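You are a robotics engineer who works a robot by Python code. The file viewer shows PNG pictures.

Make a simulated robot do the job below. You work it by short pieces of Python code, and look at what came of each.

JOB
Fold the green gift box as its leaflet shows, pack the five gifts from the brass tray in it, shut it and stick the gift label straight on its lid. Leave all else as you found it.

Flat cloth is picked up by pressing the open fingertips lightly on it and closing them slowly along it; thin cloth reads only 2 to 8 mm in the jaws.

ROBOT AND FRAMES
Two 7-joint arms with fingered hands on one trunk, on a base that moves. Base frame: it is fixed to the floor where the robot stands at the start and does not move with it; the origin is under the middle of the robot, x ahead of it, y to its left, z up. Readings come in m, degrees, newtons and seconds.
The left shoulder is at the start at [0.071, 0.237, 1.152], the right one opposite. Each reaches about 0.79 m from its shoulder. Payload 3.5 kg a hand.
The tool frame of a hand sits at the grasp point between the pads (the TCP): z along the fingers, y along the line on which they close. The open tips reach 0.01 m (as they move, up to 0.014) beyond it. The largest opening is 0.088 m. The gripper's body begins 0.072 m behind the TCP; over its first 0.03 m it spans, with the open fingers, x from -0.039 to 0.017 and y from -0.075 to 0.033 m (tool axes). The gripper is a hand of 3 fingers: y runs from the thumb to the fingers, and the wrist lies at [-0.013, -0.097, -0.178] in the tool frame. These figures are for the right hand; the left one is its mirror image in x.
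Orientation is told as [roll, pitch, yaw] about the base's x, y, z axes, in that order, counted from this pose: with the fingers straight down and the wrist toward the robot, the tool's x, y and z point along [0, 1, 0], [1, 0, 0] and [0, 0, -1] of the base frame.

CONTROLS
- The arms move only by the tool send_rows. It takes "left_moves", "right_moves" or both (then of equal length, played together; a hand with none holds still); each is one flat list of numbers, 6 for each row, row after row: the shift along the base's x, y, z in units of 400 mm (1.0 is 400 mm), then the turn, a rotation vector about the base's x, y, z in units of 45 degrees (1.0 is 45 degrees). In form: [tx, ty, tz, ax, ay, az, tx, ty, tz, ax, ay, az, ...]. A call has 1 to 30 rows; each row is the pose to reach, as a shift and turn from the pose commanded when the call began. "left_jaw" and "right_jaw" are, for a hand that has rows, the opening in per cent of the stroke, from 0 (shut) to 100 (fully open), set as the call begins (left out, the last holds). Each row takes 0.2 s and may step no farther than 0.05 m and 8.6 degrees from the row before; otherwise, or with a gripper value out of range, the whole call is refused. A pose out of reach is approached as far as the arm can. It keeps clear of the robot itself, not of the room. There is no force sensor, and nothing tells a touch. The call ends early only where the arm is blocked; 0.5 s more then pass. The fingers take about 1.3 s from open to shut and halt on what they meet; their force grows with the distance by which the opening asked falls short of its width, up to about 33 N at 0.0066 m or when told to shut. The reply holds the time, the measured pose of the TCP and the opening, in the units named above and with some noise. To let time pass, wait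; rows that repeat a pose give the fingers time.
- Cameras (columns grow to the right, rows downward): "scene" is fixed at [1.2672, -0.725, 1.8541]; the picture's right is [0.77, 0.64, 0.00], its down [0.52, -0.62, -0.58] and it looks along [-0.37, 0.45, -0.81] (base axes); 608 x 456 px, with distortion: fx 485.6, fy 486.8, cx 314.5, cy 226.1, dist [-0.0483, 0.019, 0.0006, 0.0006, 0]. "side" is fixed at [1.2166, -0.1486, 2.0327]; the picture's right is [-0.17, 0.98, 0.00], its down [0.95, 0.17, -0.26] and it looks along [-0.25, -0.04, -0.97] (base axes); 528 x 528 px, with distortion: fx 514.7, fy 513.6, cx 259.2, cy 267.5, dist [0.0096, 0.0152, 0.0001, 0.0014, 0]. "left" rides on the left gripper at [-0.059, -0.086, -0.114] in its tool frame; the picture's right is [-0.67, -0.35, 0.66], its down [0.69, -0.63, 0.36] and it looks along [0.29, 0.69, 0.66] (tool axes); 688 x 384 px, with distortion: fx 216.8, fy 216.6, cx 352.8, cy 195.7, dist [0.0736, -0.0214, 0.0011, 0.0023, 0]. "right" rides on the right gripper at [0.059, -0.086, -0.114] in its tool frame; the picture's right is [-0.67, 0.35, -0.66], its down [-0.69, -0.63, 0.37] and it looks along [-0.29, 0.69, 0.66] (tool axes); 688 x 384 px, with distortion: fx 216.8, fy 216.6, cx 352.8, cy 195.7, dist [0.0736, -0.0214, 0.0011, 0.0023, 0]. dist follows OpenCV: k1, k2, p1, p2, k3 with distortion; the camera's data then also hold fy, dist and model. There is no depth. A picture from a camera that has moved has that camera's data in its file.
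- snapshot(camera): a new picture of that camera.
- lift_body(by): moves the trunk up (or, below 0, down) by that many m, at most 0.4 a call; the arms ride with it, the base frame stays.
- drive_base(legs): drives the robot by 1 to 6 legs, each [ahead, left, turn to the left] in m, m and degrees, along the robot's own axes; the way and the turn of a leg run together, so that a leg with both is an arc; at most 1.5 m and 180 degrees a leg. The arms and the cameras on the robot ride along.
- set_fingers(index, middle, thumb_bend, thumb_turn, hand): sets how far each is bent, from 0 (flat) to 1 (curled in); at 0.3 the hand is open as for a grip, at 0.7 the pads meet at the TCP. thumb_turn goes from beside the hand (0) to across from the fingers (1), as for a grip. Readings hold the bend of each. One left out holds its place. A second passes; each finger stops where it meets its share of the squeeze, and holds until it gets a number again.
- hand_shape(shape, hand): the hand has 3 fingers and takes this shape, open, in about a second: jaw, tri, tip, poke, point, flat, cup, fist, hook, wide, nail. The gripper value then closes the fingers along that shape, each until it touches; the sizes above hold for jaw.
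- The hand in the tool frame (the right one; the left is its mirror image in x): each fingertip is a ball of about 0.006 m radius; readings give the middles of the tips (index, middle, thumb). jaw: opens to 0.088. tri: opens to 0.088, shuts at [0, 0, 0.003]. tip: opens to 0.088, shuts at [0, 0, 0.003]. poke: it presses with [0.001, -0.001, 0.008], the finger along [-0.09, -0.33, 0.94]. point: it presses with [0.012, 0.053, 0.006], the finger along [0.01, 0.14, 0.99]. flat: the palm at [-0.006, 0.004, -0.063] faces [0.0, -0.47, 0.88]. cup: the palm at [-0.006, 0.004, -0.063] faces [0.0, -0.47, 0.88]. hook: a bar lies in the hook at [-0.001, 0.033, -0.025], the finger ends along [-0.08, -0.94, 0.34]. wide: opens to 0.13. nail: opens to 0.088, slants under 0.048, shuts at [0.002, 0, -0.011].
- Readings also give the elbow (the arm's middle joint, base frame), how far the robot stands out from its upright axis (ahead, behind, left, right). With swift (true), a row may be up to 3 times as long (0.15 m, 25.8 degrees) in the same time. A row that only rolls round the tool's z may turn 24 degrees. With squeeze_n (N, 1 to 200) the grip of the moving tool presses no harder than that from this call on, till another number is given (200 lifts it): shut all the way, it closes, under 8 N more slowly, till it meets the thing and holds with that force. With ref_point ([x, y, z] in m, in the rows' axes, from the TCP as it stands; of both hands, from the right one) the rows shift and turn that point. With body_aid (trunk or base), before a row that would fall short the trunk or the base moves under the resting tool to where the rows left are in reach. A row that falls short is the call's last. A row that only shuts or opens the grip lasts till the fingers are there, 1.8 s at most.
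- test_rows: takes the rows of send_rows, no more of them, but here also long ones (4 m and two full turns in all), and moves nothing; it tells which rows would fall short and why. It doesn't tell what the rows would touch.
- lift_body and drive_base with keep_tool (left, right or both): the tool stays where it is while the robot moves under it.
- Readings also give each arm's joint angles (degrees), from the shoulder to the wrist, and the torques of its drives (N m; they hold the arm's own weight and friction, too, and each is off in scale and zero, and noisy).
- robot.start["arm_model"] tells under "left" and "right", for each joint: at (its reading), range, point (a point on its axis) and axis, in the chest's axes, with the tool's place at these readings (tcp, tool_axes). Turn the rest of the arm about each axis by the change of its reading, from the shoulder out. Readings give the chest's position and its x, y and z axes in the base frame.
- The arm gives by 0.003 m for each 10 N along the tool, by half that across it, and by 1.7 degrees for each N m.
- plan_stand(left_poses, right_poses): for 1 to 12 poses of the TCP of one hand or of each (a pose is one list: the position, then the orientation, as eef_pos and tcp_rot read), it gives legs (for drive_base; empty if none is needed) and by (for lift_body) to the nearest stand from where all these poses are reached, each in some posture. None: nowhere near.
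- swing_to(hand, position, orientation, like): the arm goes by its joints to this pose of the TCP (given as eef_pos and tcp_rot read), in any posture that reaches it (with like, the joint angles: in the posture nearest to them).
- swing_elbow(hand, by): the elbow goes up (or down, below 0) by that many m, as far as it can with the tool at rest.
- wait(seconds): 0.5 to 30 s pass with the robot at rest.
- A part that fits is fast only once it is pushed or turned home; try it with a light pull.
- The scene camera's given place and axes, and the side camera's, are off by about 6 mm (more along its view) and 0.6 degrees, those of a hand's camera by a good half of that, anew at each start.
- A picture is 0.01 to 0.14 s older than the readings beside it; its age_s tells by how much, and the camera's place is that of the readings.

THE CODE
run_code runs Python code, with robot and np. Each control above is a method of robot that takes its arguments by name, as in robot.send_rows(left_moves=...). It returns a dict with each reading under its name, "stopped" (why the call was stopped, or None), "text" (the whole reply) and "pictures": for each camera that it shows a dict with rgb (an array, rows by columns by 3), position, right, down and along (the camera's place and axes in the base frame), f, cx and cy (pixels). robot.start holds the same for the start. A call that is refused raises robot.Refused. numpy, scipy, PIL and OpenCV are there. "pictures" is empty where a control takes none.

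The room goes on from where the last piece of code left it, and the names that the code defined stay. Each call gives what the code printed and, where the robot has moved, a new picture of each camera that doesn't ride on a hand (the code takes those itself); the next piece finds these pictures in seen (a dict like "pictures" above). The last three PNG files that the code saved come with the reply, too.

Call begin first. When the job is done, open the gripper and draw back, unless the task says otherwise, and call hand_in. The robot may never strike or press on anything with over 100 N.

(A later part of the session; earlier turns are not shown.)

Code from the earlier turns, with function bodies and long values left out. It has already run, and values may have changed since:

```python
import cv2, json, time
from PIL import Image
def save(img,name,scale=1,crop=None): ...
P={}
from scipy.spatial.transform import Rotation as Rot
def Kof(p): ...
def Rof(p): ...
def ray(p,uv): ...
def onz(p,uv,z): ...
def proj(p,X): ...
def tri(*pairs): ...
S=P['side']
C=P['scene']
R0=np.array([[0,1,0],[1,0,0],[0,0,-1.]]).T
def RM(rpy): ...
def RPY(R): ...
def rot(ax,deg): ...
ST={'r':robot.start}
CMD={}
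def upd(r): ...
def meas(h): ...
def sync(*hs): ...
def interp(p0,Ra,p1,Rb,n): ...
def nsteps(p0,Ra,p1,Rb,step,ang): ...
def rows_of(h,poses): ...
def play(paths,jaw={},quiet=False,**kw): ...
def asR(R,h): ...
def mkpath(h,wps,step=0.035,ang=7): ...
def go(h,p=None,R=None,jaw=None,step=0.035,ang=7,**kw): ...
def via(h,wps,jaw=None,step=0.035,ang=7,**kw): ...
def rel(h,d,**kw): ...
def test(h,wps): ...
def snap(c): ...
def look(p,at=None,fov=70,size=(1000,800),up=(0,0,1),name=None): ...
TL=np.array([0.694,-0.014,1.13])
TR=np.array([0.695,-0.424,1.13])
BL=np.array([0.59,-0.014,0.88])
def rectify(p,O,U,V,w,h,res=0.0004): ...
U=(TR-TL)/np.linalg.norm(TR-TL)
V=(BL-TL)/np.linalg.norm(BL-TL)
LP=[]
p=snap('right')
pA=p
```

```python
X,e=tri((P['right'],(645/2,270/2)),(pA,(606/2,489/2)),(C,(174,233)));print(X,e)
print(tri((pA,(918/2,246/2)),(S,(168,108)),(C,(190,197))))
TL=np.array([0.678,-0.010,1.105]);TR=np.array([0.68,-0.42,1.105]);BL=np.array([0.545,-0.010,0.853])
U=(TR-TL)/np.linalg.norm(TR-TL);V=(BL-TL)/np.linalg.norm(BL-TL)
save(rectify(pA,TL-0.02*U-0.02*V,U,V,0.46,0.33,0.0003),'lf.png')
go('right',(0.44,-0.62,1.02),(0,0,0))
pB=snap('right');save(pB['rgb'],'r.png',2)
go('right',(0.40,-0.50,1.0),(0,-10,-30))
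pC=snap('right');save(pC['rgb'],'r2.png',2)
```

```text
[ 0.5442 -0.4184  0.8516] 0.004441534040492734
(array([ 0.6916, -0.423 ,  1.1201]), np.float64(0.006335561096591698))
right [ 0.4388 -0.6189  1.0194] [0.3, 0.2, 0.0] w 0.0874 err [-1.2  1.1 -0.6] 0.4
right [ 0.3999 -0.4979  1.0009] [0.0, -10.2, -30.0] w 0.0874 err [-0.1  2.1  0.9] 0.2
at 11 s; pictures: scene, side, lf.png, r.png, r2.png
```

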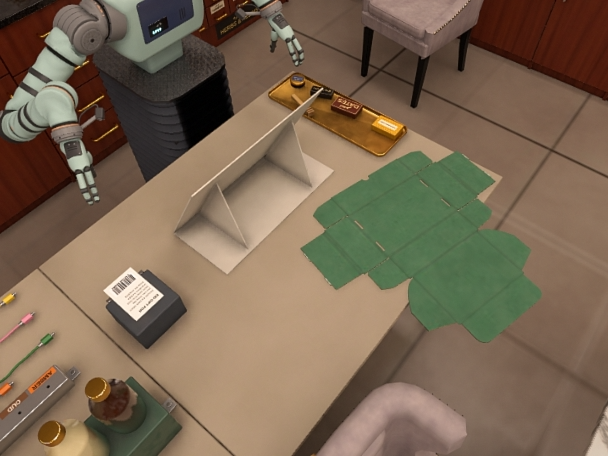

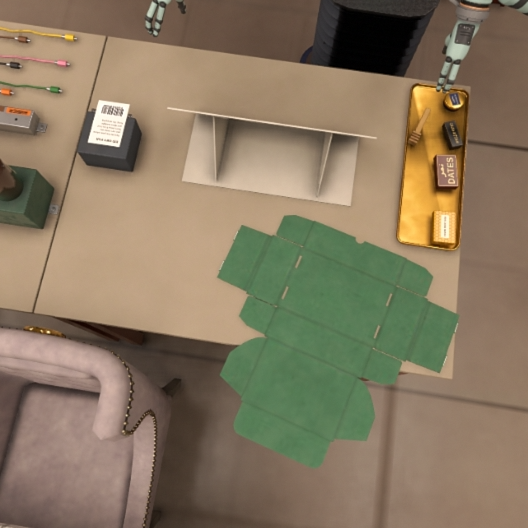

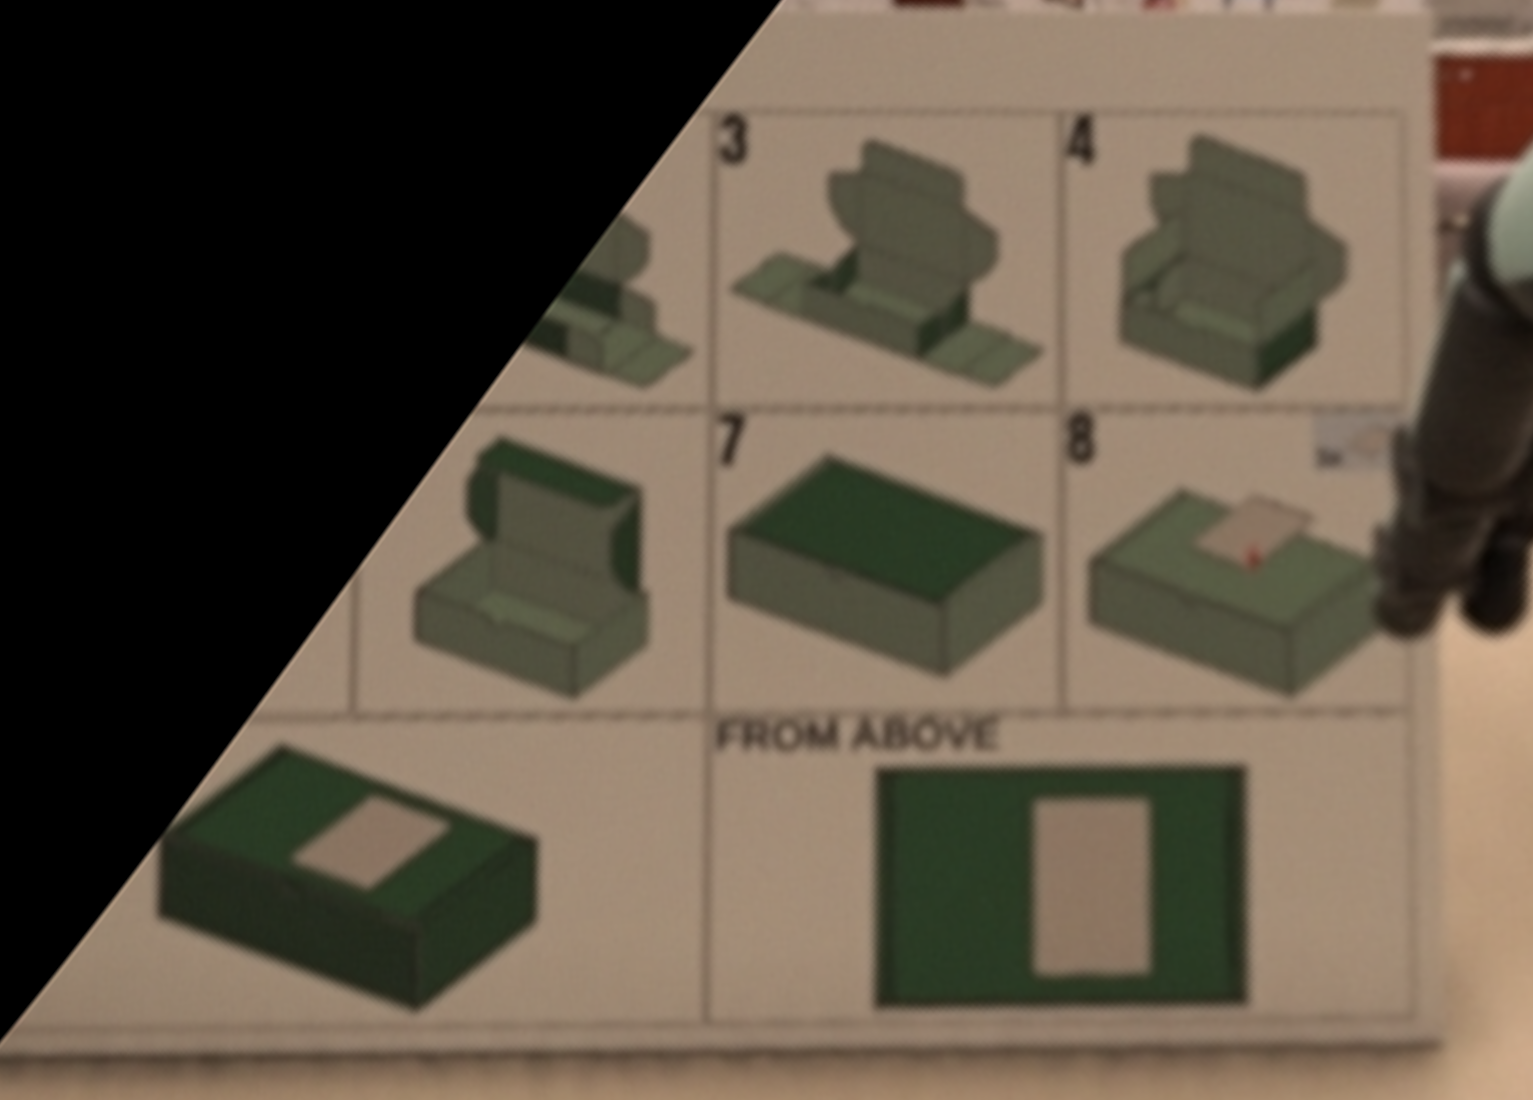

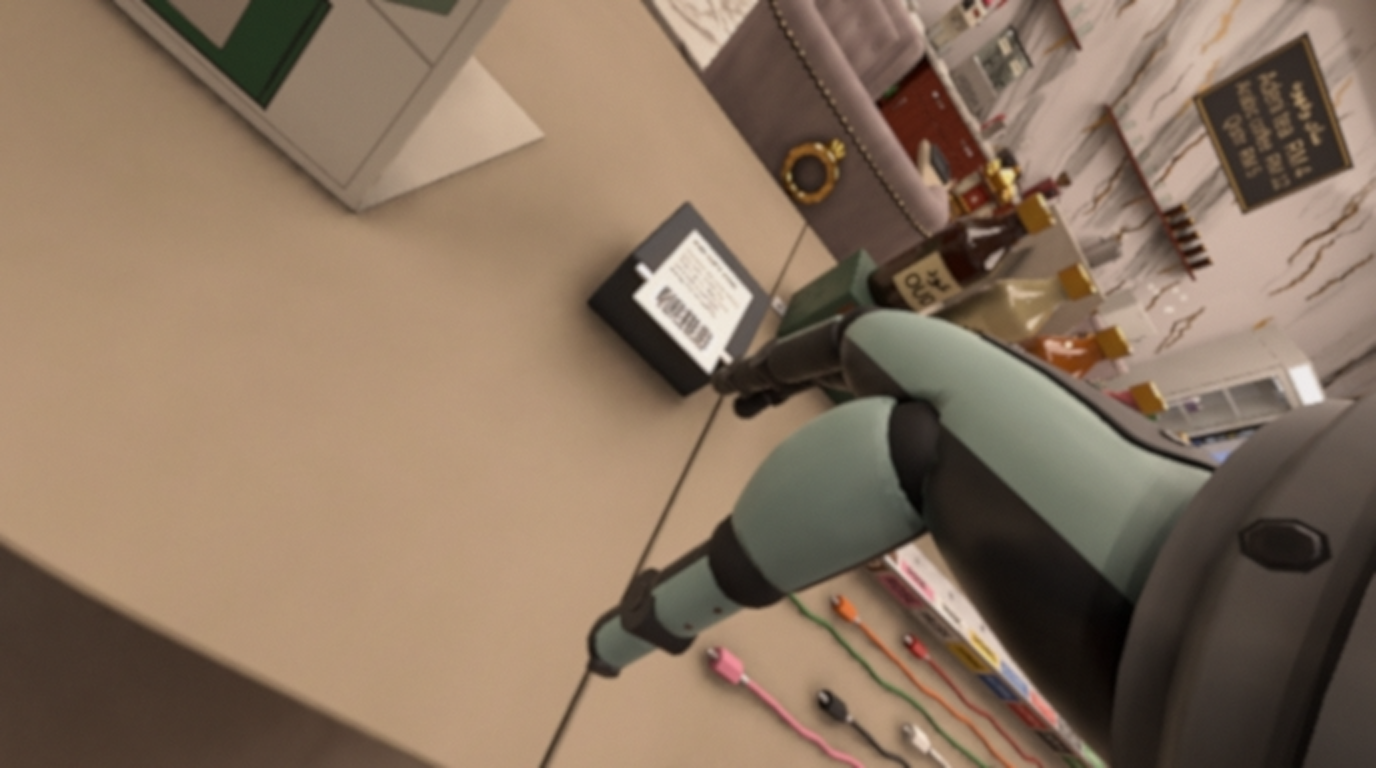

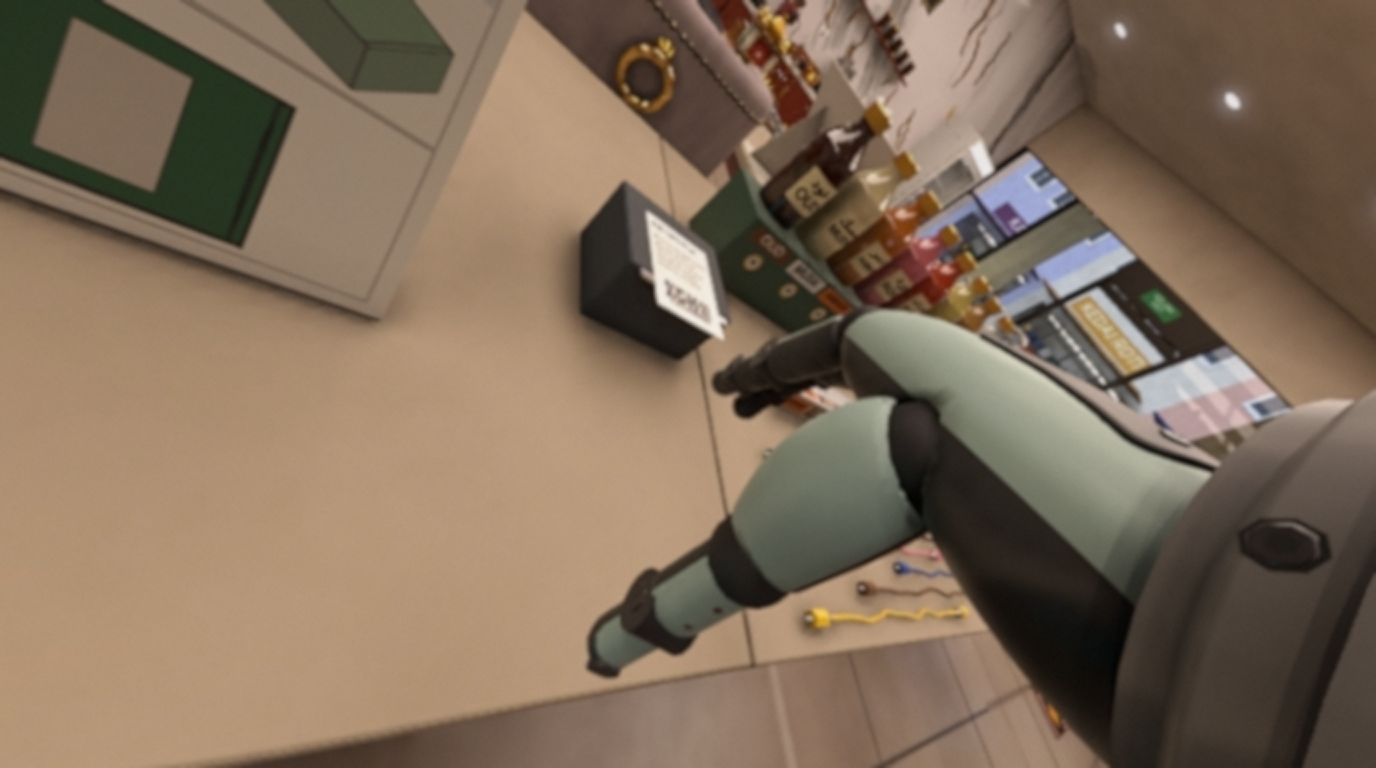

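```python
print('left chair legs',onz(C,[(363,76),(415,107),(461,70)],0))
print('cabinet',onz(C,[(470,42),(608,100),(531,68)],0))
print('far chair top',onz(S,[(170,400),(130,360),(0,330),(150,520)],0.85))
print('table',onz(S,[(452.5,378.5),(470.5,86),(105,36),(33,312)],0.853))
print('base',onz(C,[(95,62),(145,178)],0.5),onz(S,[(303,65),(405,76)],0.3))
go('right',(0.33,-0.35,1.05),(0,0,0))
go('left',(0.35,0.35,1.10),(0,0,60))
pl=snap('left');save(pl['rgb'],'l.png',2)
v=look(pl,None,120,(1300,900),name='v.png')
```

```text
left chair legs [[-0.0806  1.3523  0.    ]
 [ 0.3168  1.3161  0.    ]
 [ 0.3476  1.7932  0.    ]]
cabinet [[0.2441 2.0955 0.    ]
 [1.1568 2.1154 0.    ]
 [0.6727 2.0996 0.    ]]
far chair top [[ 1.2439 -0.3454  0.85  ]
 [ 1.1737 -0.4539  0.85  ]
 [ 1.1589 -0.764   0.85  ]
 [ 1.4889 -0.3334  0.85  ]]
table [[ 1.0874  0.2671  0.853 ]
 [ 0.3319  0.2525  0.853 ]
 [ 0.3476 -0.7228  0.853 ]
 [ 1.1057 -0.7003  0.853 ]]
base [[-0.7361  0.0904  0.5   ]
 [ 0.0164 -0.2114  0.5   ]] [[-0.0659 -0.2033  0.3   ]
 [-0.0845  0.1905  0.3   ]]
right [ 0.3315 -0.3487  1.0504] [-0.2, 0.2, -0.2] w 0.0874 err [1.5 1.3 0.4] 0.3
left [0.3497 0.3492 1.1024] [-0.2, 0.3, 59.9] w 0.0877 err [-0.3 -0.8  2.4] 0.4
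at 16 s; pictures: scene, side, l.png, v.png
```

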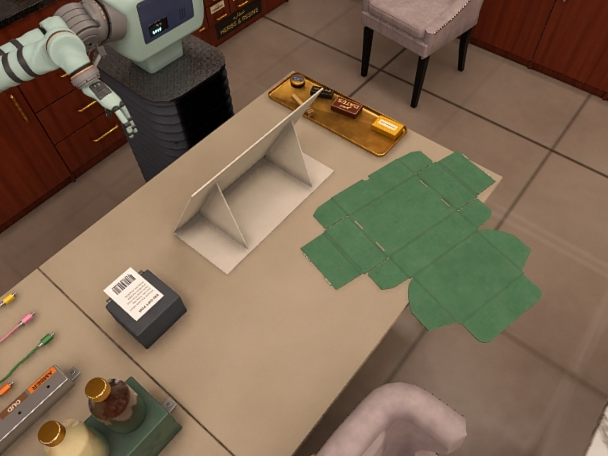

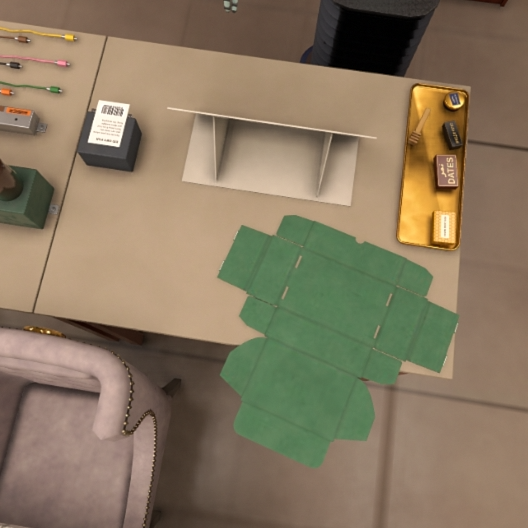

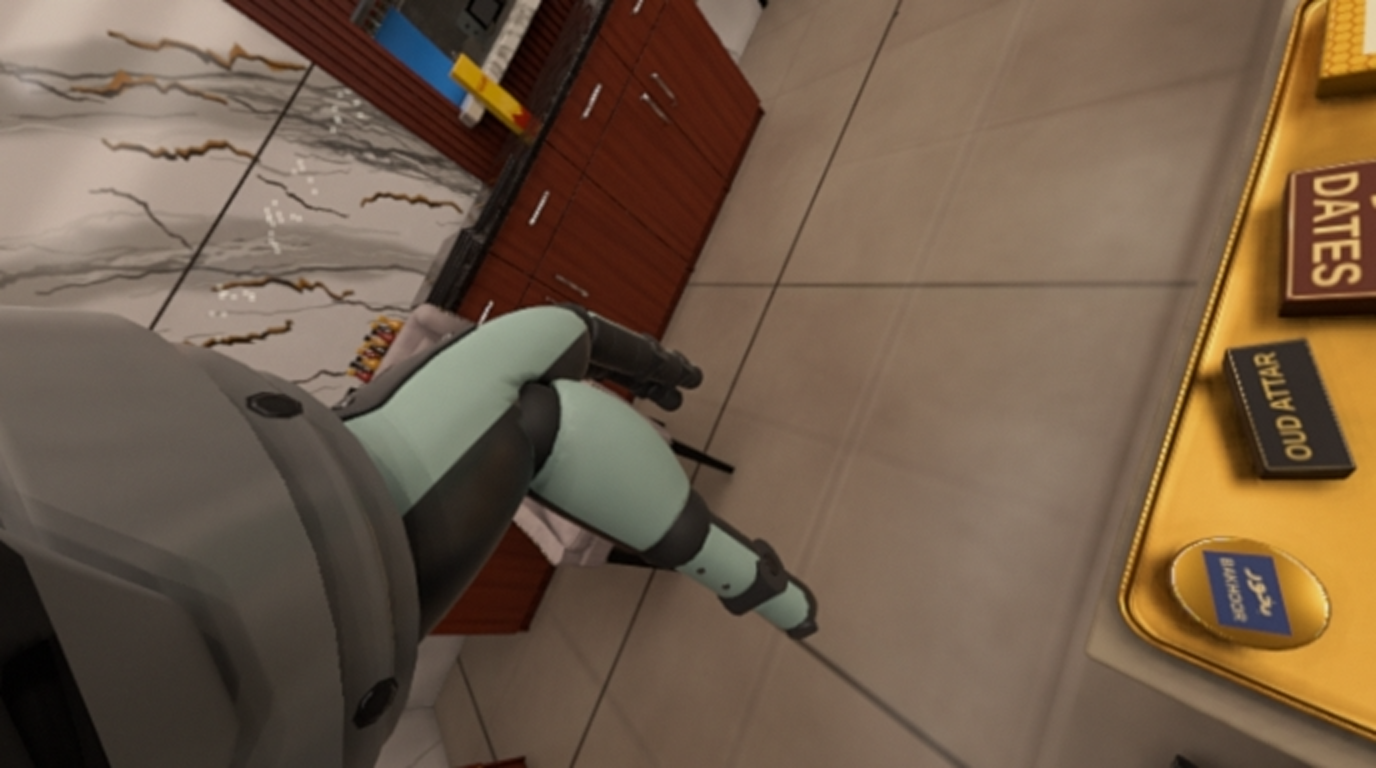

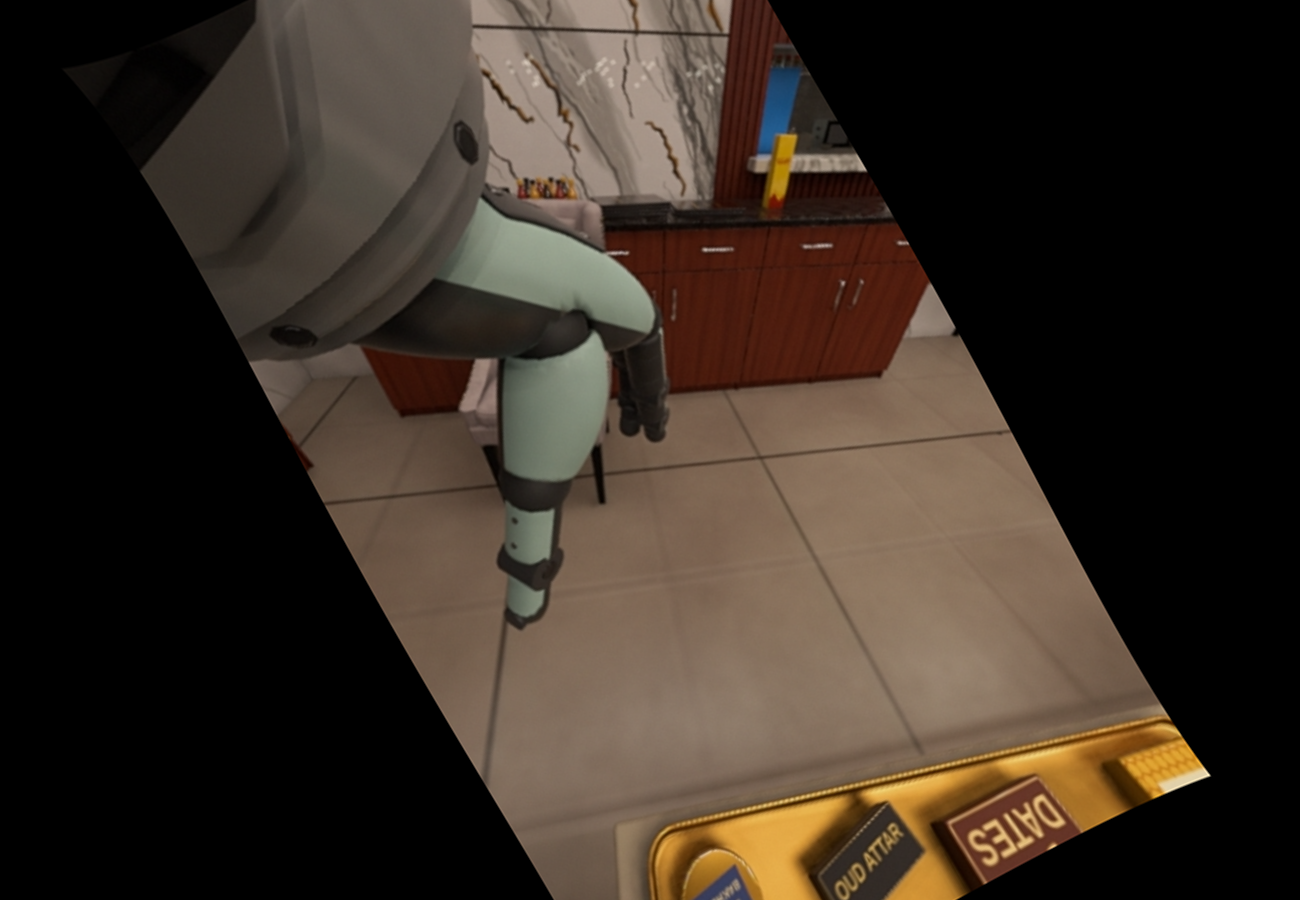

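```python
play({'left':mkpath('left',[((0.34,0.24,1.06),(0,0,0))]),'right':mkpath('right',[((0.34,-0.24,1.06),(0,0,0))])})
r=upd(robot.drive_base(legs=[[0,0.74,0],[1.05,0,0],[0,0,-90]]));print(r['text']);sync()
```

```text
left [0.3489 0.3386 1.0988] [0.2, -0.1, 53.3] w 0.0877 err [ 8.9 98.6 38.8] 53.3
right [ 0.3309 -0.3308  1.0527] [-0.2, 0.1, 0.2] w 0.0874 err [ -9.1 -90.8  -7.3] 0.3
t: 30.0
left_eef_pos: [1.3908, 0.3908, 1.0971]
left_tcp_rot: [0.1, 0.0, -36.9]
left_width: 0.0877
left_shape: jaw
left_bend: [0.3, 0.3, 0.3, 0.97]
left_fingertips: [[-0.0045, 0.048, 0.0024], [0.008, 0.0502, 0.0027], [0.0001, -0.0491, 0.0009]]
left_joint angles: [89.1, 103.0, -53.3, 143.6, 138.5, -137.4, 164.2]
left_joint torques: [6.12, 2.45, 2.52, -1.78, -0.58, 0.08, -0.03]
left_elbow: [1.57, 0.6047, 1.2527]
right_eef_pos: [0.7217, 0.4126, 1.0532]
right_tcp_rot: [-0.3, 0.1, -90.2]
right_width: 0.0874
right_shape: jaw
right_bend: [0.3, 0.3, 0.3, 0.97]
right_fingertips: [[0.005, 0.0494, 0.0025], [-0.0089, 0.0503, 0.0028], [0.0003, -0.0505, 0.0008]]
right_joint angles: [-64.2, 95.0, 84.9, 143.9, 102.2, -75.2, 74.0]
right_joint torques: [0.91, 1.55, 4.63, -2.64, -0.15, 0.15, 0.08]
right_elbow: [0.528, 0.7278, 1.2332]
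trunk travel left (down, up): [-0.224, 0.23]
robot x, y, heading: [1.0527, 0.7397, -90.4]
stands out: [0.396, 0.253, 0.583, 0.604]
chest position: [1.0545, 0.7289, 1.1471]
chest axes: [[-0.0063, -0.9899, -0.1419], [1.0, -0.0064, 0.0003], [-0.0012, -0.1419, 0.9899]]
at 30 s; pictures: scene, side
```

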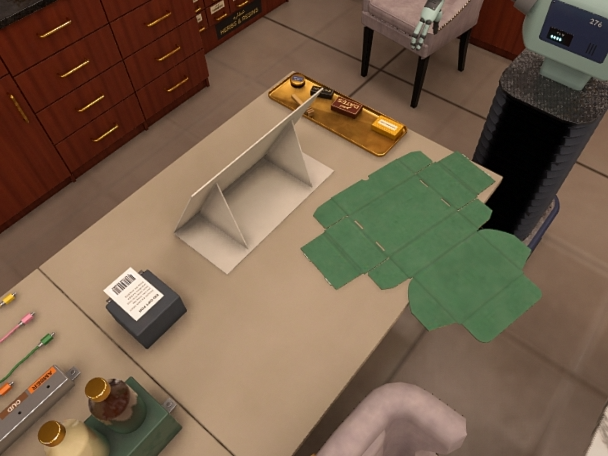

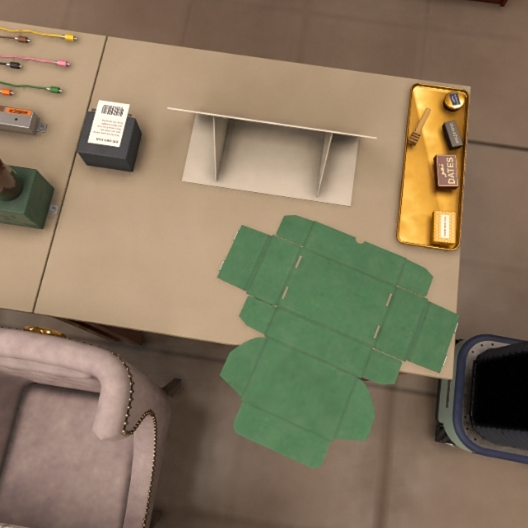

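```python
KEYS=[k for k in robot.start.keys()]
def extra(r): return '\n'.join(l for l in r['text'].split('\n') if l.split(':')[0] not in KEYS)
def play(paths,jaw={},quiet=False,**kw):
    n=max(len(v) for v in paths.values())
    paths={h:list(v)+[v[-1]]*(n-len(v)) for h,v in paths.items()}
    i=0;ok=True
    while i<n:
        j=min(n,i+30)
        for h,v in paths.items():
            for k in range(i,j):
                if np.degrees(Rot.from_matrix(v[k][1]@CMD[h][1].T).magnitude())>165: j=k;break
        a={h+'_moves':rows_of(h,v[i:j]) for h,v in paths.items()}
        if i==0:
            for h,x in jaw.items(): a[h+'_jaw']=float(x)
        r=upd(robot.send_rows(**a,**kw))
        for h,v in paths.items(): CMD[h]=v[j-1]
        ex=extra(r)
        if ex.strip(): print('MSG:',ex)
        if r['stopped'] or 'short' in ex:
            print('STOPPED:',r['stopped']); sync(*paths.keys()); ok=False; break
        i=j
    if not quiet or not ok:
        for h in paths:
            p,R=meas(h); print(h,p,r[h+'_tcp_rot'],'w',r[h+'_width'],'err',np.round((p-paths[h][-1][0])*1000,1),round(np.degrees(Rot.from_matrix(R@paths[h][-1][1].T).magnitude()),1),'q',np.round(r[h+'_joint angles']).astype(int))
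    r['ok']=ok
    return r
r=upd(robot.drive_base(legs=[[0.11,0,0]]));print(r['robot x, y, heading'],extra(r));sync()
r=go('right',(0.80,0.15,1.05),(0,0,-70))
r=go('left',(1.27,0.15,1.05),(0,0,-100))
V1r=snap('right');V1l=snap('left');V1s=snap('side');V1c=snap('scene');V1st=ST['r']
save(V1r['rgb'],'r.png',2);save(V1l['rgb'],'l.png',2)
```

```text
[1.0514, 0.6299, -90.5] 
MSG: right joints allow a turn about the tool's z of: [70.0, -50.0]
right [0.7998 0.1503 1.0514] [-0.1, 0.1, -70.1] w 0.0874 err [-0.2  0.3  1.4] 0.2 q [-48 130  60 114 107 -50  48]
MSG: left joints allow a turn about the tool's z of: [100.0, -60.0]
left [1.269  0.1495 1.0493] [0.0, 0.0, -100.0] w 0.0877 err [-1.  -0.5 -0.7] 0.0 q [ 67  76 -38 125  99 -98  84]
at 36 s; pictures: scene, side, r.png, l.png
```

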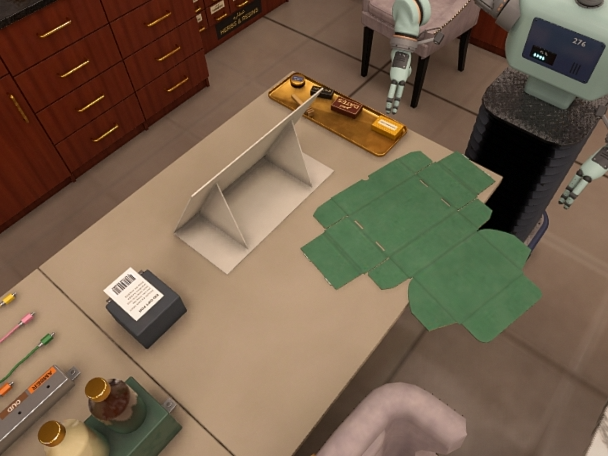

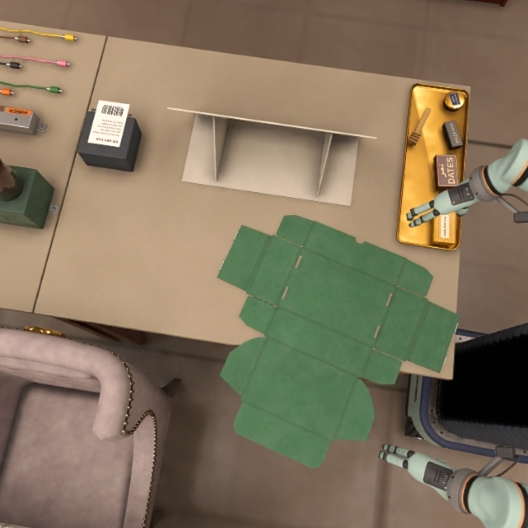

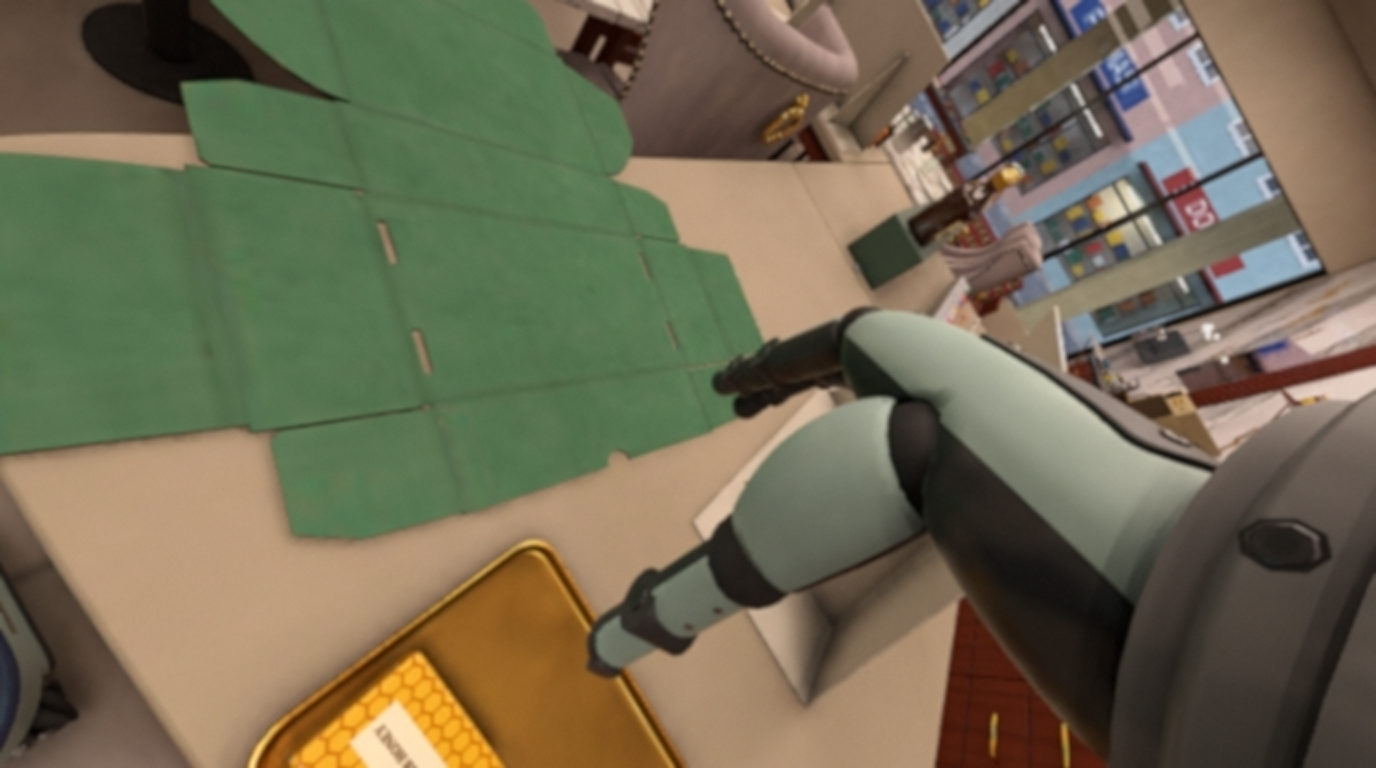

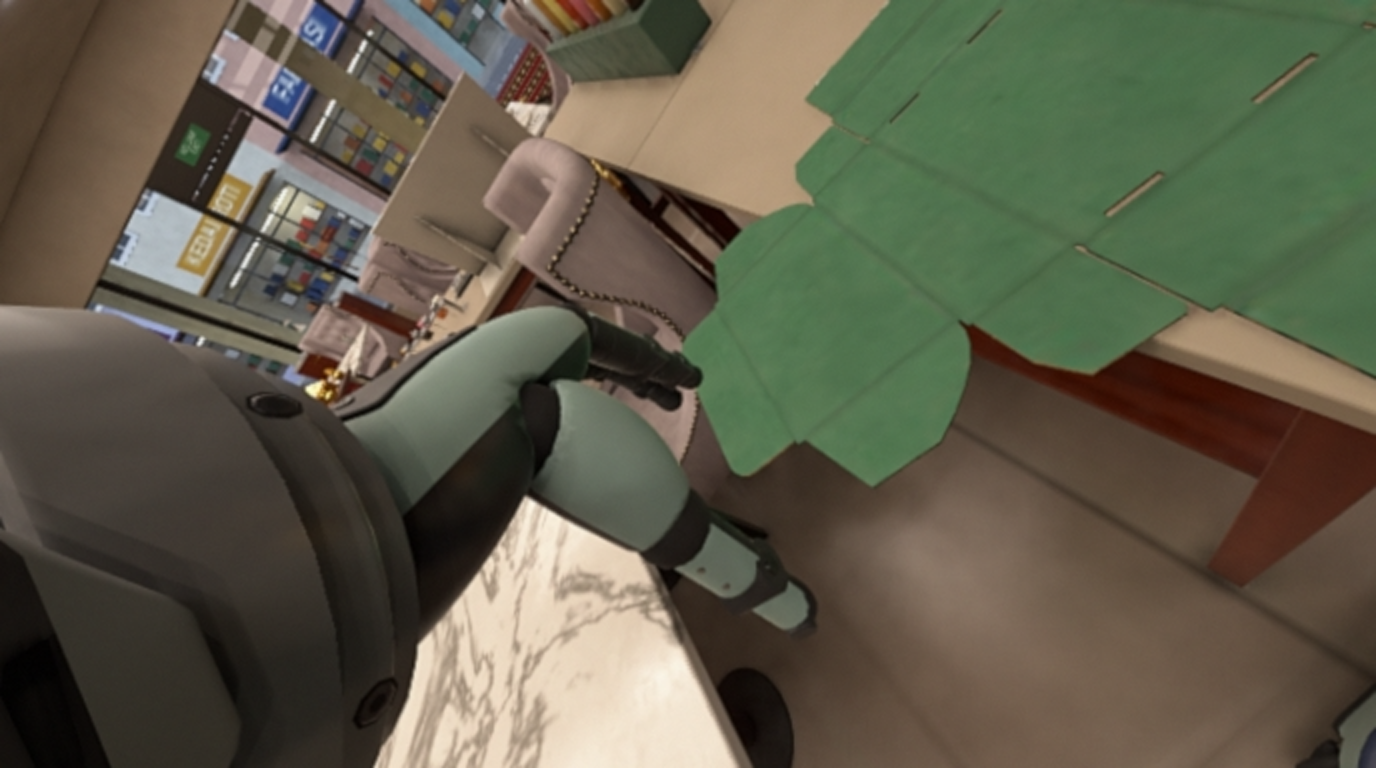

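```python
def extra(r): return '\n'.join(l for l in r['text'].split('\n') if l.split(':')[0] not in KEYS and 'joints allow a turn' not in l)
print('marble',onz(V1l,[(265,248),(375,384)],0.75),onz(C,(588,440),0.75))
def shot(c):
    p=dict(snap(c));p['cam']=c;p['st']={k:v for k,v in ST['r'].items() if k not in('pictures','text')};return p
for p,c in [(V1r,'right'),(V1l,'left'),(V1s,'side'),(V1c,'scene')]:
    p['cam']=c;p['st']=V1st
VIEWS=[V1r,V1l]; FIX=[V1s,V1c]
for pr,orr,pl_,ol in [((0.86,0.02,1.02),(0,25,-90),(1.22,0.0,1.02),(0,25,-90)),((0.88,-0.12,1.0),(0,25,-100),(1.15,-0.15,1.0),(0,25,-80)),((0.90,0.12,1.0),(15,15,-60),(1.15,0.12,1.0),(-15,15,-120))]:
    r=play({'right':mkpath('right',[(pr,orr)]),'left':mkpath('left',[(pl_,ol)])})
    robot.wait(seconds=0.5)
    VIEWS+=[shot('right'),shot('left')];FIX+=[shot('side'),shot('scene')]
save(np.vstack([np.hstack([VIEWS[i]['rgb'],VIEWS[i+1]['rgb']]) for i in (2,4,6)]),'m.png')
```

```text
marble [[ 1.7246 -0.435   0.75  ]
 [ 1.5302  0.1337  0.75  ]] [ 1.575  -0.1722  0.75  ]
MSG: right hand out of reach, approached as far as the arm can: row 3 (row 3: joint 1, 2 at its end (1 is at the shoulder); short by 0.023 m and 5.0 degrees)
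STOPPED: None
right [0.8263 0.0936 1.0368] [1.5, 11.1, -78.8] w 0.0874 err [-33.7  73.6  16.8] 17.6 q [-65 146  79  92 118 -68  54]
left [1.2413 0.0609 1.0322] [-0.7, 15.3, -94.1] w 0.0877 err [21.3 60.9 12.2] 10.5 q [  81   55  -49   90  108 -111   81]
MSG: right hand out of reach, approached as far as the arm can: row 1 (row 1: joint 1, 2 at its end (1 is at the shoulder); short by 0.032 m and 3.0 degrees)
STOPPED: None
right [0.8258 0.0923 1.0379] [1.5, 11.1, -78.8] w 0.0874 err [-54.2 212.3  37.9] 25.0 q [-65 146  79  92 118 -67  54]
left [1.2273 0.0289 1.0264] [-0.7, 16.7, -92.5] w 0.0877 err [ 77.3 178.9  26.4] 14.8 q [  84   49  -51   80  106 -111   78]
MSG: right hand out of reach, approached as far as the arm can: row 1 (row 1: joint 1, 2 at its end (1 is at the shoulder); short by 0.02 m and 5.0 degrees)
STOPPED: None
right [0.8326 0.0978 1.0335] [2.9, 11.5, -76.9] w 0.0874 err [-67.4 -22.2  33.5] 18.7 q [-66 146  79  92 119 -66  52]
left [1.2072 0.0543 1.0197] [-4.1, 16.8, -99.3] w 0.0877 err [ 57.2 -65.7  19.7] 20.6 q [  81   50  -49   86  108 -108   76]
at 40 s; pictures: scene, side, m.png
```

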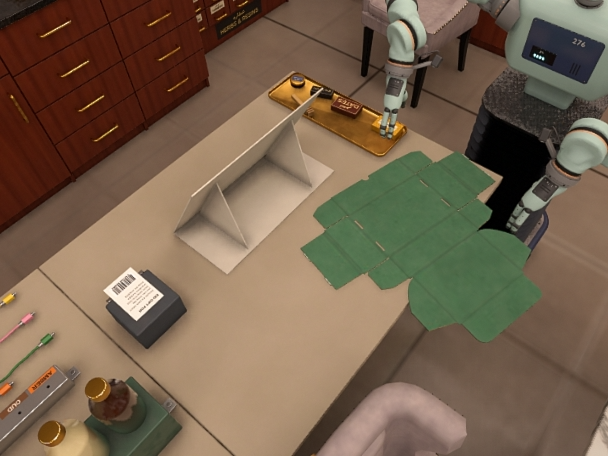

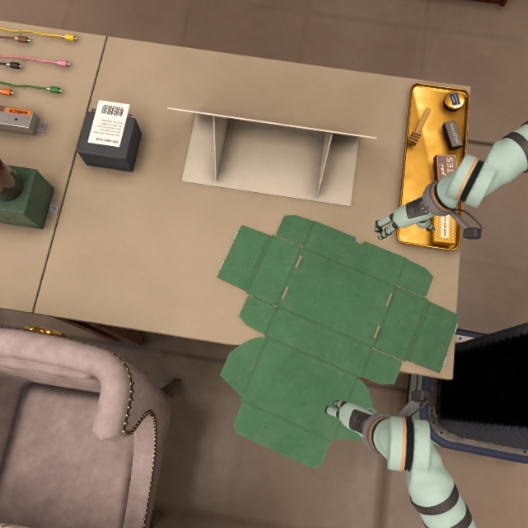

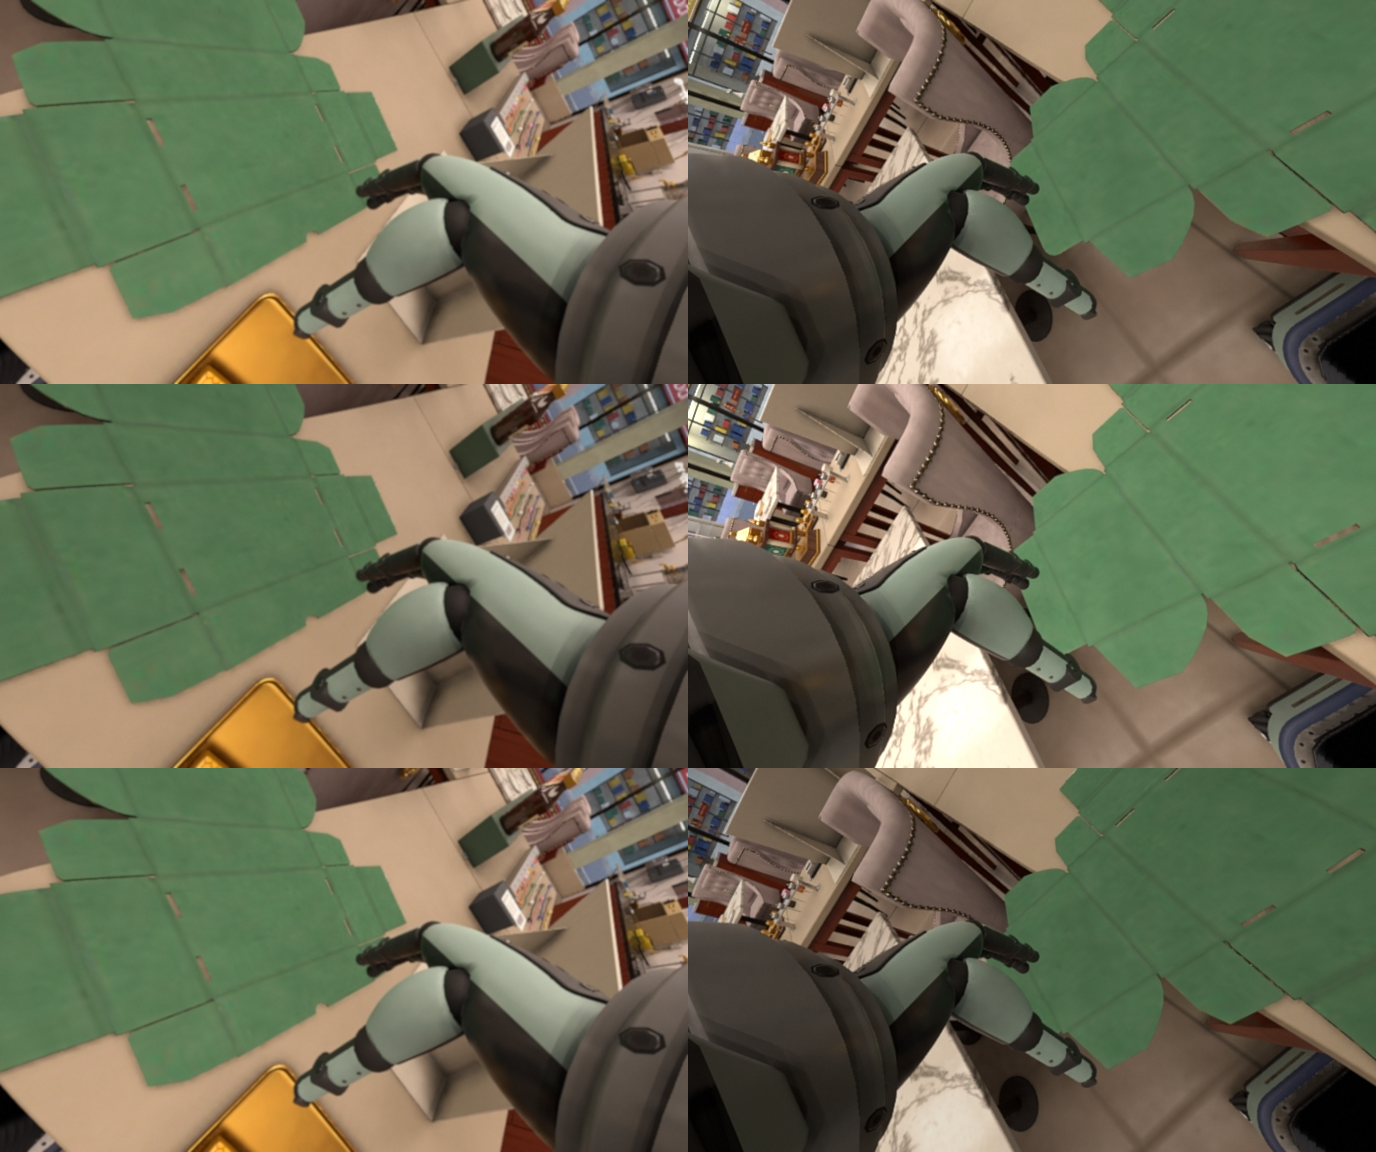

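```python
from scipy.optimize import least_squares
AM=robot.start['arm_model']
def _rod(a,t):
    K=np.array([[0,-a[2],a[1]],[a[2],0,-a[0]],[-a[1],a[0],0]]);return np.eye(3)+np.sin(t)*K+(1-np.cos(t))*K@K
def orth(M): u,s,vt=np.linalg.svd(M);return u@vt
AMn={h:dict(at=np.array(m['at']),rg=np.array(m['range']),pt=np.array(m['point']),ax=np.array(m['axis'])/np.linalg.norm(m['axis'],axis=1)[:,None],tcp=np.array(m['tcp']),T=orth(np.array(m['tool_axes']).T)) for h,m in AM.items()}
def chest(st=None):
    st=st or ST['r'];return np.array(st['chest position']),orth(np.array(st['chest axes']).T)
def fk(h,q,ch=None):
    m=AMn[h];c,Rc=ch or chest();R=Rc.copy();t=c.copy();pts=[];axs=[]
    for i in range(7):
        pts.append(R@m['pt'][i]+t);axs.append(R@m['ax'][i])
        Ri=_rod(m['ax'][i],np.radians(q[i]-m['at'][i]))
        t=t+R@(m['pt'][i]-Ri@m['pt'][i]);R=R@Ri
    return R@m['tcp']+t,R@m['T'],np.array(pts),np.array(axs)
for h in ('left','right'):
    p,R,pts,_=fk(h,ST['r'][h+'_joint angles']);print(p-meas(h)[0],RPY(R),ST['r'][h+'_tcp_rot'],pts[3],ST['r'][h+'_elbow'])
def ik(h,p,R,q0,ch=None,it=60,qpref=None,null=0.15):
    m=AMn[h];q=np.array(q0,float);lo,hi=m['rg'][:,0]+3,m['rg'][:,1]-3
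    mid=(lo+hi)/2 if qpref is None else np.array(qpref,float);half=(hi-lo)/2
    for k in range(it):
        pp,RR,pts,axs=fk(h,q,ch)
        e=np.r_[p-pp,0.25*Rot.from_matrix(R@RR.T).as_rotvec()]
        J=np.vstack([np.cross(axs,pp-pts).T,0.25*axs.T])
        Jp=J.T@np.linalg.inv(J@J.T+1e-4*np.eye(6))
        dq=Jp@e
        if k<it-8:
            x=(q-(lo+hi)/2)/half
            g=-(q-mid)/half*0.5-x**7*2
            dq+=(np.eye(7)-Jp@J)@g*null
        dq=np.degrees(dq);s=np.abs(dq).max()
        if s>15: dq*=15/s
        q=np.clip(q+dq,lo,hi)
    pp,RR,pts,axs=fk(h,q,ch)
    return q,np.linalg.norm(p-pp)+0.25*Rot.from_matrix(R@RR.T).magnitude(),pts
QN={'left':np.array([60,55,-40,110,100,-105,85.]),'right':np.array([60,55,-40,110,100,-105,85.])}
rng=np.random.default_rng(0)
def iks(h,p,R,n=12,ch=None,show=True):
    R=asR(R,h);p=np.array(p,float);m=AMn[h];out=[]
    for k in range(n):
        q0=ST['r'][h+'_joint angles'] if k==0 else rng.uniform(m['rg'][:,0],m['rg'][:,1])*0.8
        q,e,pts=ik(h,p,R,q0,ch,it=80)
        if e<0.003 and not any(np.abs(q-o[0]).max()<20 for o in out):
            out.append((q,np.minimum(q-m['rg'][:,0],m['rg'][:,1]-q).min(),pts[3],k))
    out.sort(key=lambda o:-o[1])
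    if show:
        for o in out: print('  ',np.round(o[0]).astype(int),'margin',round(o[1]),'elbow',np.round(o[2],2),'(from now)' if o[3]==0 else '')
    return out
print('right');iks('right',(0.88,0.0,1.0),(0,20,-80),20)
print('left');iks('left',(1.22,0.0,1.0),(0,20,-100),20);
```

```text
[0.0012 0.0014 0.0038] [ -4.0989  16.6235 -99.2798] [-4.1, 16.8, -99.3] [1.4341 0.2897 1.1397] [1.4341, 0.292, 1.1374]
[0.0012 0.0017 0.0036] [  2.881   11.1654 -77.0005] [2.9, 11.5, -76.9] [0.6326 0.3848 1.2683] [0.6302, 0.3866, 1.2686]
right
   [  84   39  -46   62  101 -110   59] margin 54 elbow [0.73 0.27 1.13] 
   [  83   -6   44   62   19 -133   28] margin 17 elbow [0.91 0.28 1.07] 
   [  90  -11   61   62   -2 -125   16] margin 12 elbow [0.93 0.28 1.09] 
left
   [  84   39  -47   63  102 -110   61] margin 54 elbow [1.38 0.27 1.13] (from now)
   [  85   -8   49   63   12 -131   25] margin 15 elbow [1.19 0.28 1.08] 
   [ 88 -11  59  63  91 126 109] margin 12 elbow [1.17 0.28 1.09] 
   [ 106  -15   95   63  -38 -105   -3] margin 8 elbow [1.14 0.29 1.15] 
   [125  -5 140  62 -84 -76 -15] margin 7 elbow [1.15 0.3  1.25]
at 40 s; pictures: none, as the robot has not moved
```

```python
q0=np.array(ST['r']['right_joint angles'])
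tp=np.array([0.88,0.13,1.08]);tR=RM((0,0,-75))
o=iks('right',tp,tR,10);q1=o[0][0]
for s in np.linspace(0,1,9):
    p,R,pts,_=fk('right',q0+(q1-q0)*s);print(round(s,2),p,pts[3],pts[5])
```

```text
[ 85  71 -53 118 102 -93  80] margin 26 elbow [0.6  0.36 1.2 ] 
0.0 [0.8338 0.0995 1.0371] [0.6326 0.3848 1.2683] [0.7992 0.1539 1.2294]
0.12 [0.7375 0.1031 1.0978] [0.6078 0.4373 1.3048] [0.7404 0.1833 1.2841]
0.25 [0.6563 0.1269 1.1369] [0.58   0.4901 1.3093] [0.6803 0.2209 1.3151]
0.38 [0.6045 0.153  1.1418] [0.553  0.5275 1.2854] [0.6315 0.2528 1.3163]
0.5 [0.593  0.1634 1.1194] [0.5319 0.538  1.2442] [0.6074 0.2653 1.2942]
0.62 [0.6259 0.1535 1.0896] [0.5224 0.5177 1.2012] [0.6184 0.2545 1.2653]
0.75 [0.6967 0.1343 1.0709] [0.5291 0.4714 1.1722] [0.6674 0.2308 1.2469]
0.88 [0.7888 0.1231 1.0697] [0.5544 0.4118 1.1688] [0.7476 0.2138 1.2464]
1.0 [0.88 0.13 1.08] [0.5972 0.3559 1.1954] [0.8428 0.2203 1.2578]
at 40 s; pictures: none, as the robot has not moved
```

```python
def swing(h,p,R,q=None):
    R=asR(R,h);a={} if q is None else {'like':[float(x) for x in q]}
    r=upd(robot.swing_to(hand=h,position=[float(x) for x in p],orientation=[float(x) for x in RPY(R)],**a))
    sync(h);print('swing',h,r[h+'_eef_pos'],r[h+'_tcp_rot'],np.round(r[h+'_joint angles']).astype(int),r['stopped'],extra(r));return r
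swing('right',tp,tR,q1)
VIEWS=VIEWS[:4];FIX=FIX[:4]
for pr,orr,pl_,ol in [((0.87,0.0,1.0),(15,15,-85),(1.18,-0.04,1.0),(-15,15,-95)),((0.92,-0.05,0.98),(15,0,-110),(1.15,0.05,0.98),(-15,0,-70)),((0.90,0.15,0.98),(10,10,-60),(1.15,0.15,1.0),(-10,10,-120))]:
    r=play({'right':mkpath('right',[(pr,orr)]),'left':mkpath('left',[(pl_,ol)])})
    robot.wait(seconds=0.5)
    VIEWS+=[shot('right'),shot('left')];FIX+=[shot('side'),shot('scene')]
save(np.vstack([np.hstack([VIEWS[i]['rgb'],VIEWS[i+1]['rgb']]) for i in (4,6,8)]),'m.png')
```

```text
swing right [0.8809, 0.1293, 1.0795] [0.1, -0.2, -75.1] [ 85  72 -53 118 102 -94  81] None 
right [0.8684 0.0018 1.0016] [15.0, 15.5, -84.8] w 0.0874 err [-1.6  1.8  1.6] 0.5 q [ 83  52 -55  71 109 -89  63]
left [ 1.1784 -0.0408  0.9997] [-15.2, 14.9, -94.8] w 0.0877 err [-1.6 -0.8 -0.3] 0.3 q [ 84  35 -44  53  98 -94  60]
right [ 0.9189 -0.0487  0.9793] [14.8, 0.3, -109.7] w 0.0874 err [-1.1  1.3 -0.7] 0.5 q [ 85  44 -63  76  77 -81 101]
left [1.1495 0.0479 0.9806] [-15.2, -0.3, -70.0] w 0.0877 err [-0.5 -2.1  0.6] 0.4 q [  76   47  -55  103   77 -103  125]
right [0.8987 0.1503 0.9796] [10.0, 10.1, -59.9] w 0.0874 err [-1.3  0.3 -0.4] 0.1 q [ 74  68 -57 113 106 -78  58]
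left [1.1499 0.1492 1.0019] [-10.3, 9.7, -119.7] w 0.0877 err [-0.1 -0.8  1.9] 0.5 q [ 73  56 -47 112 104 -94  71]
at 51 s; pictures: scene, side, m.png
```

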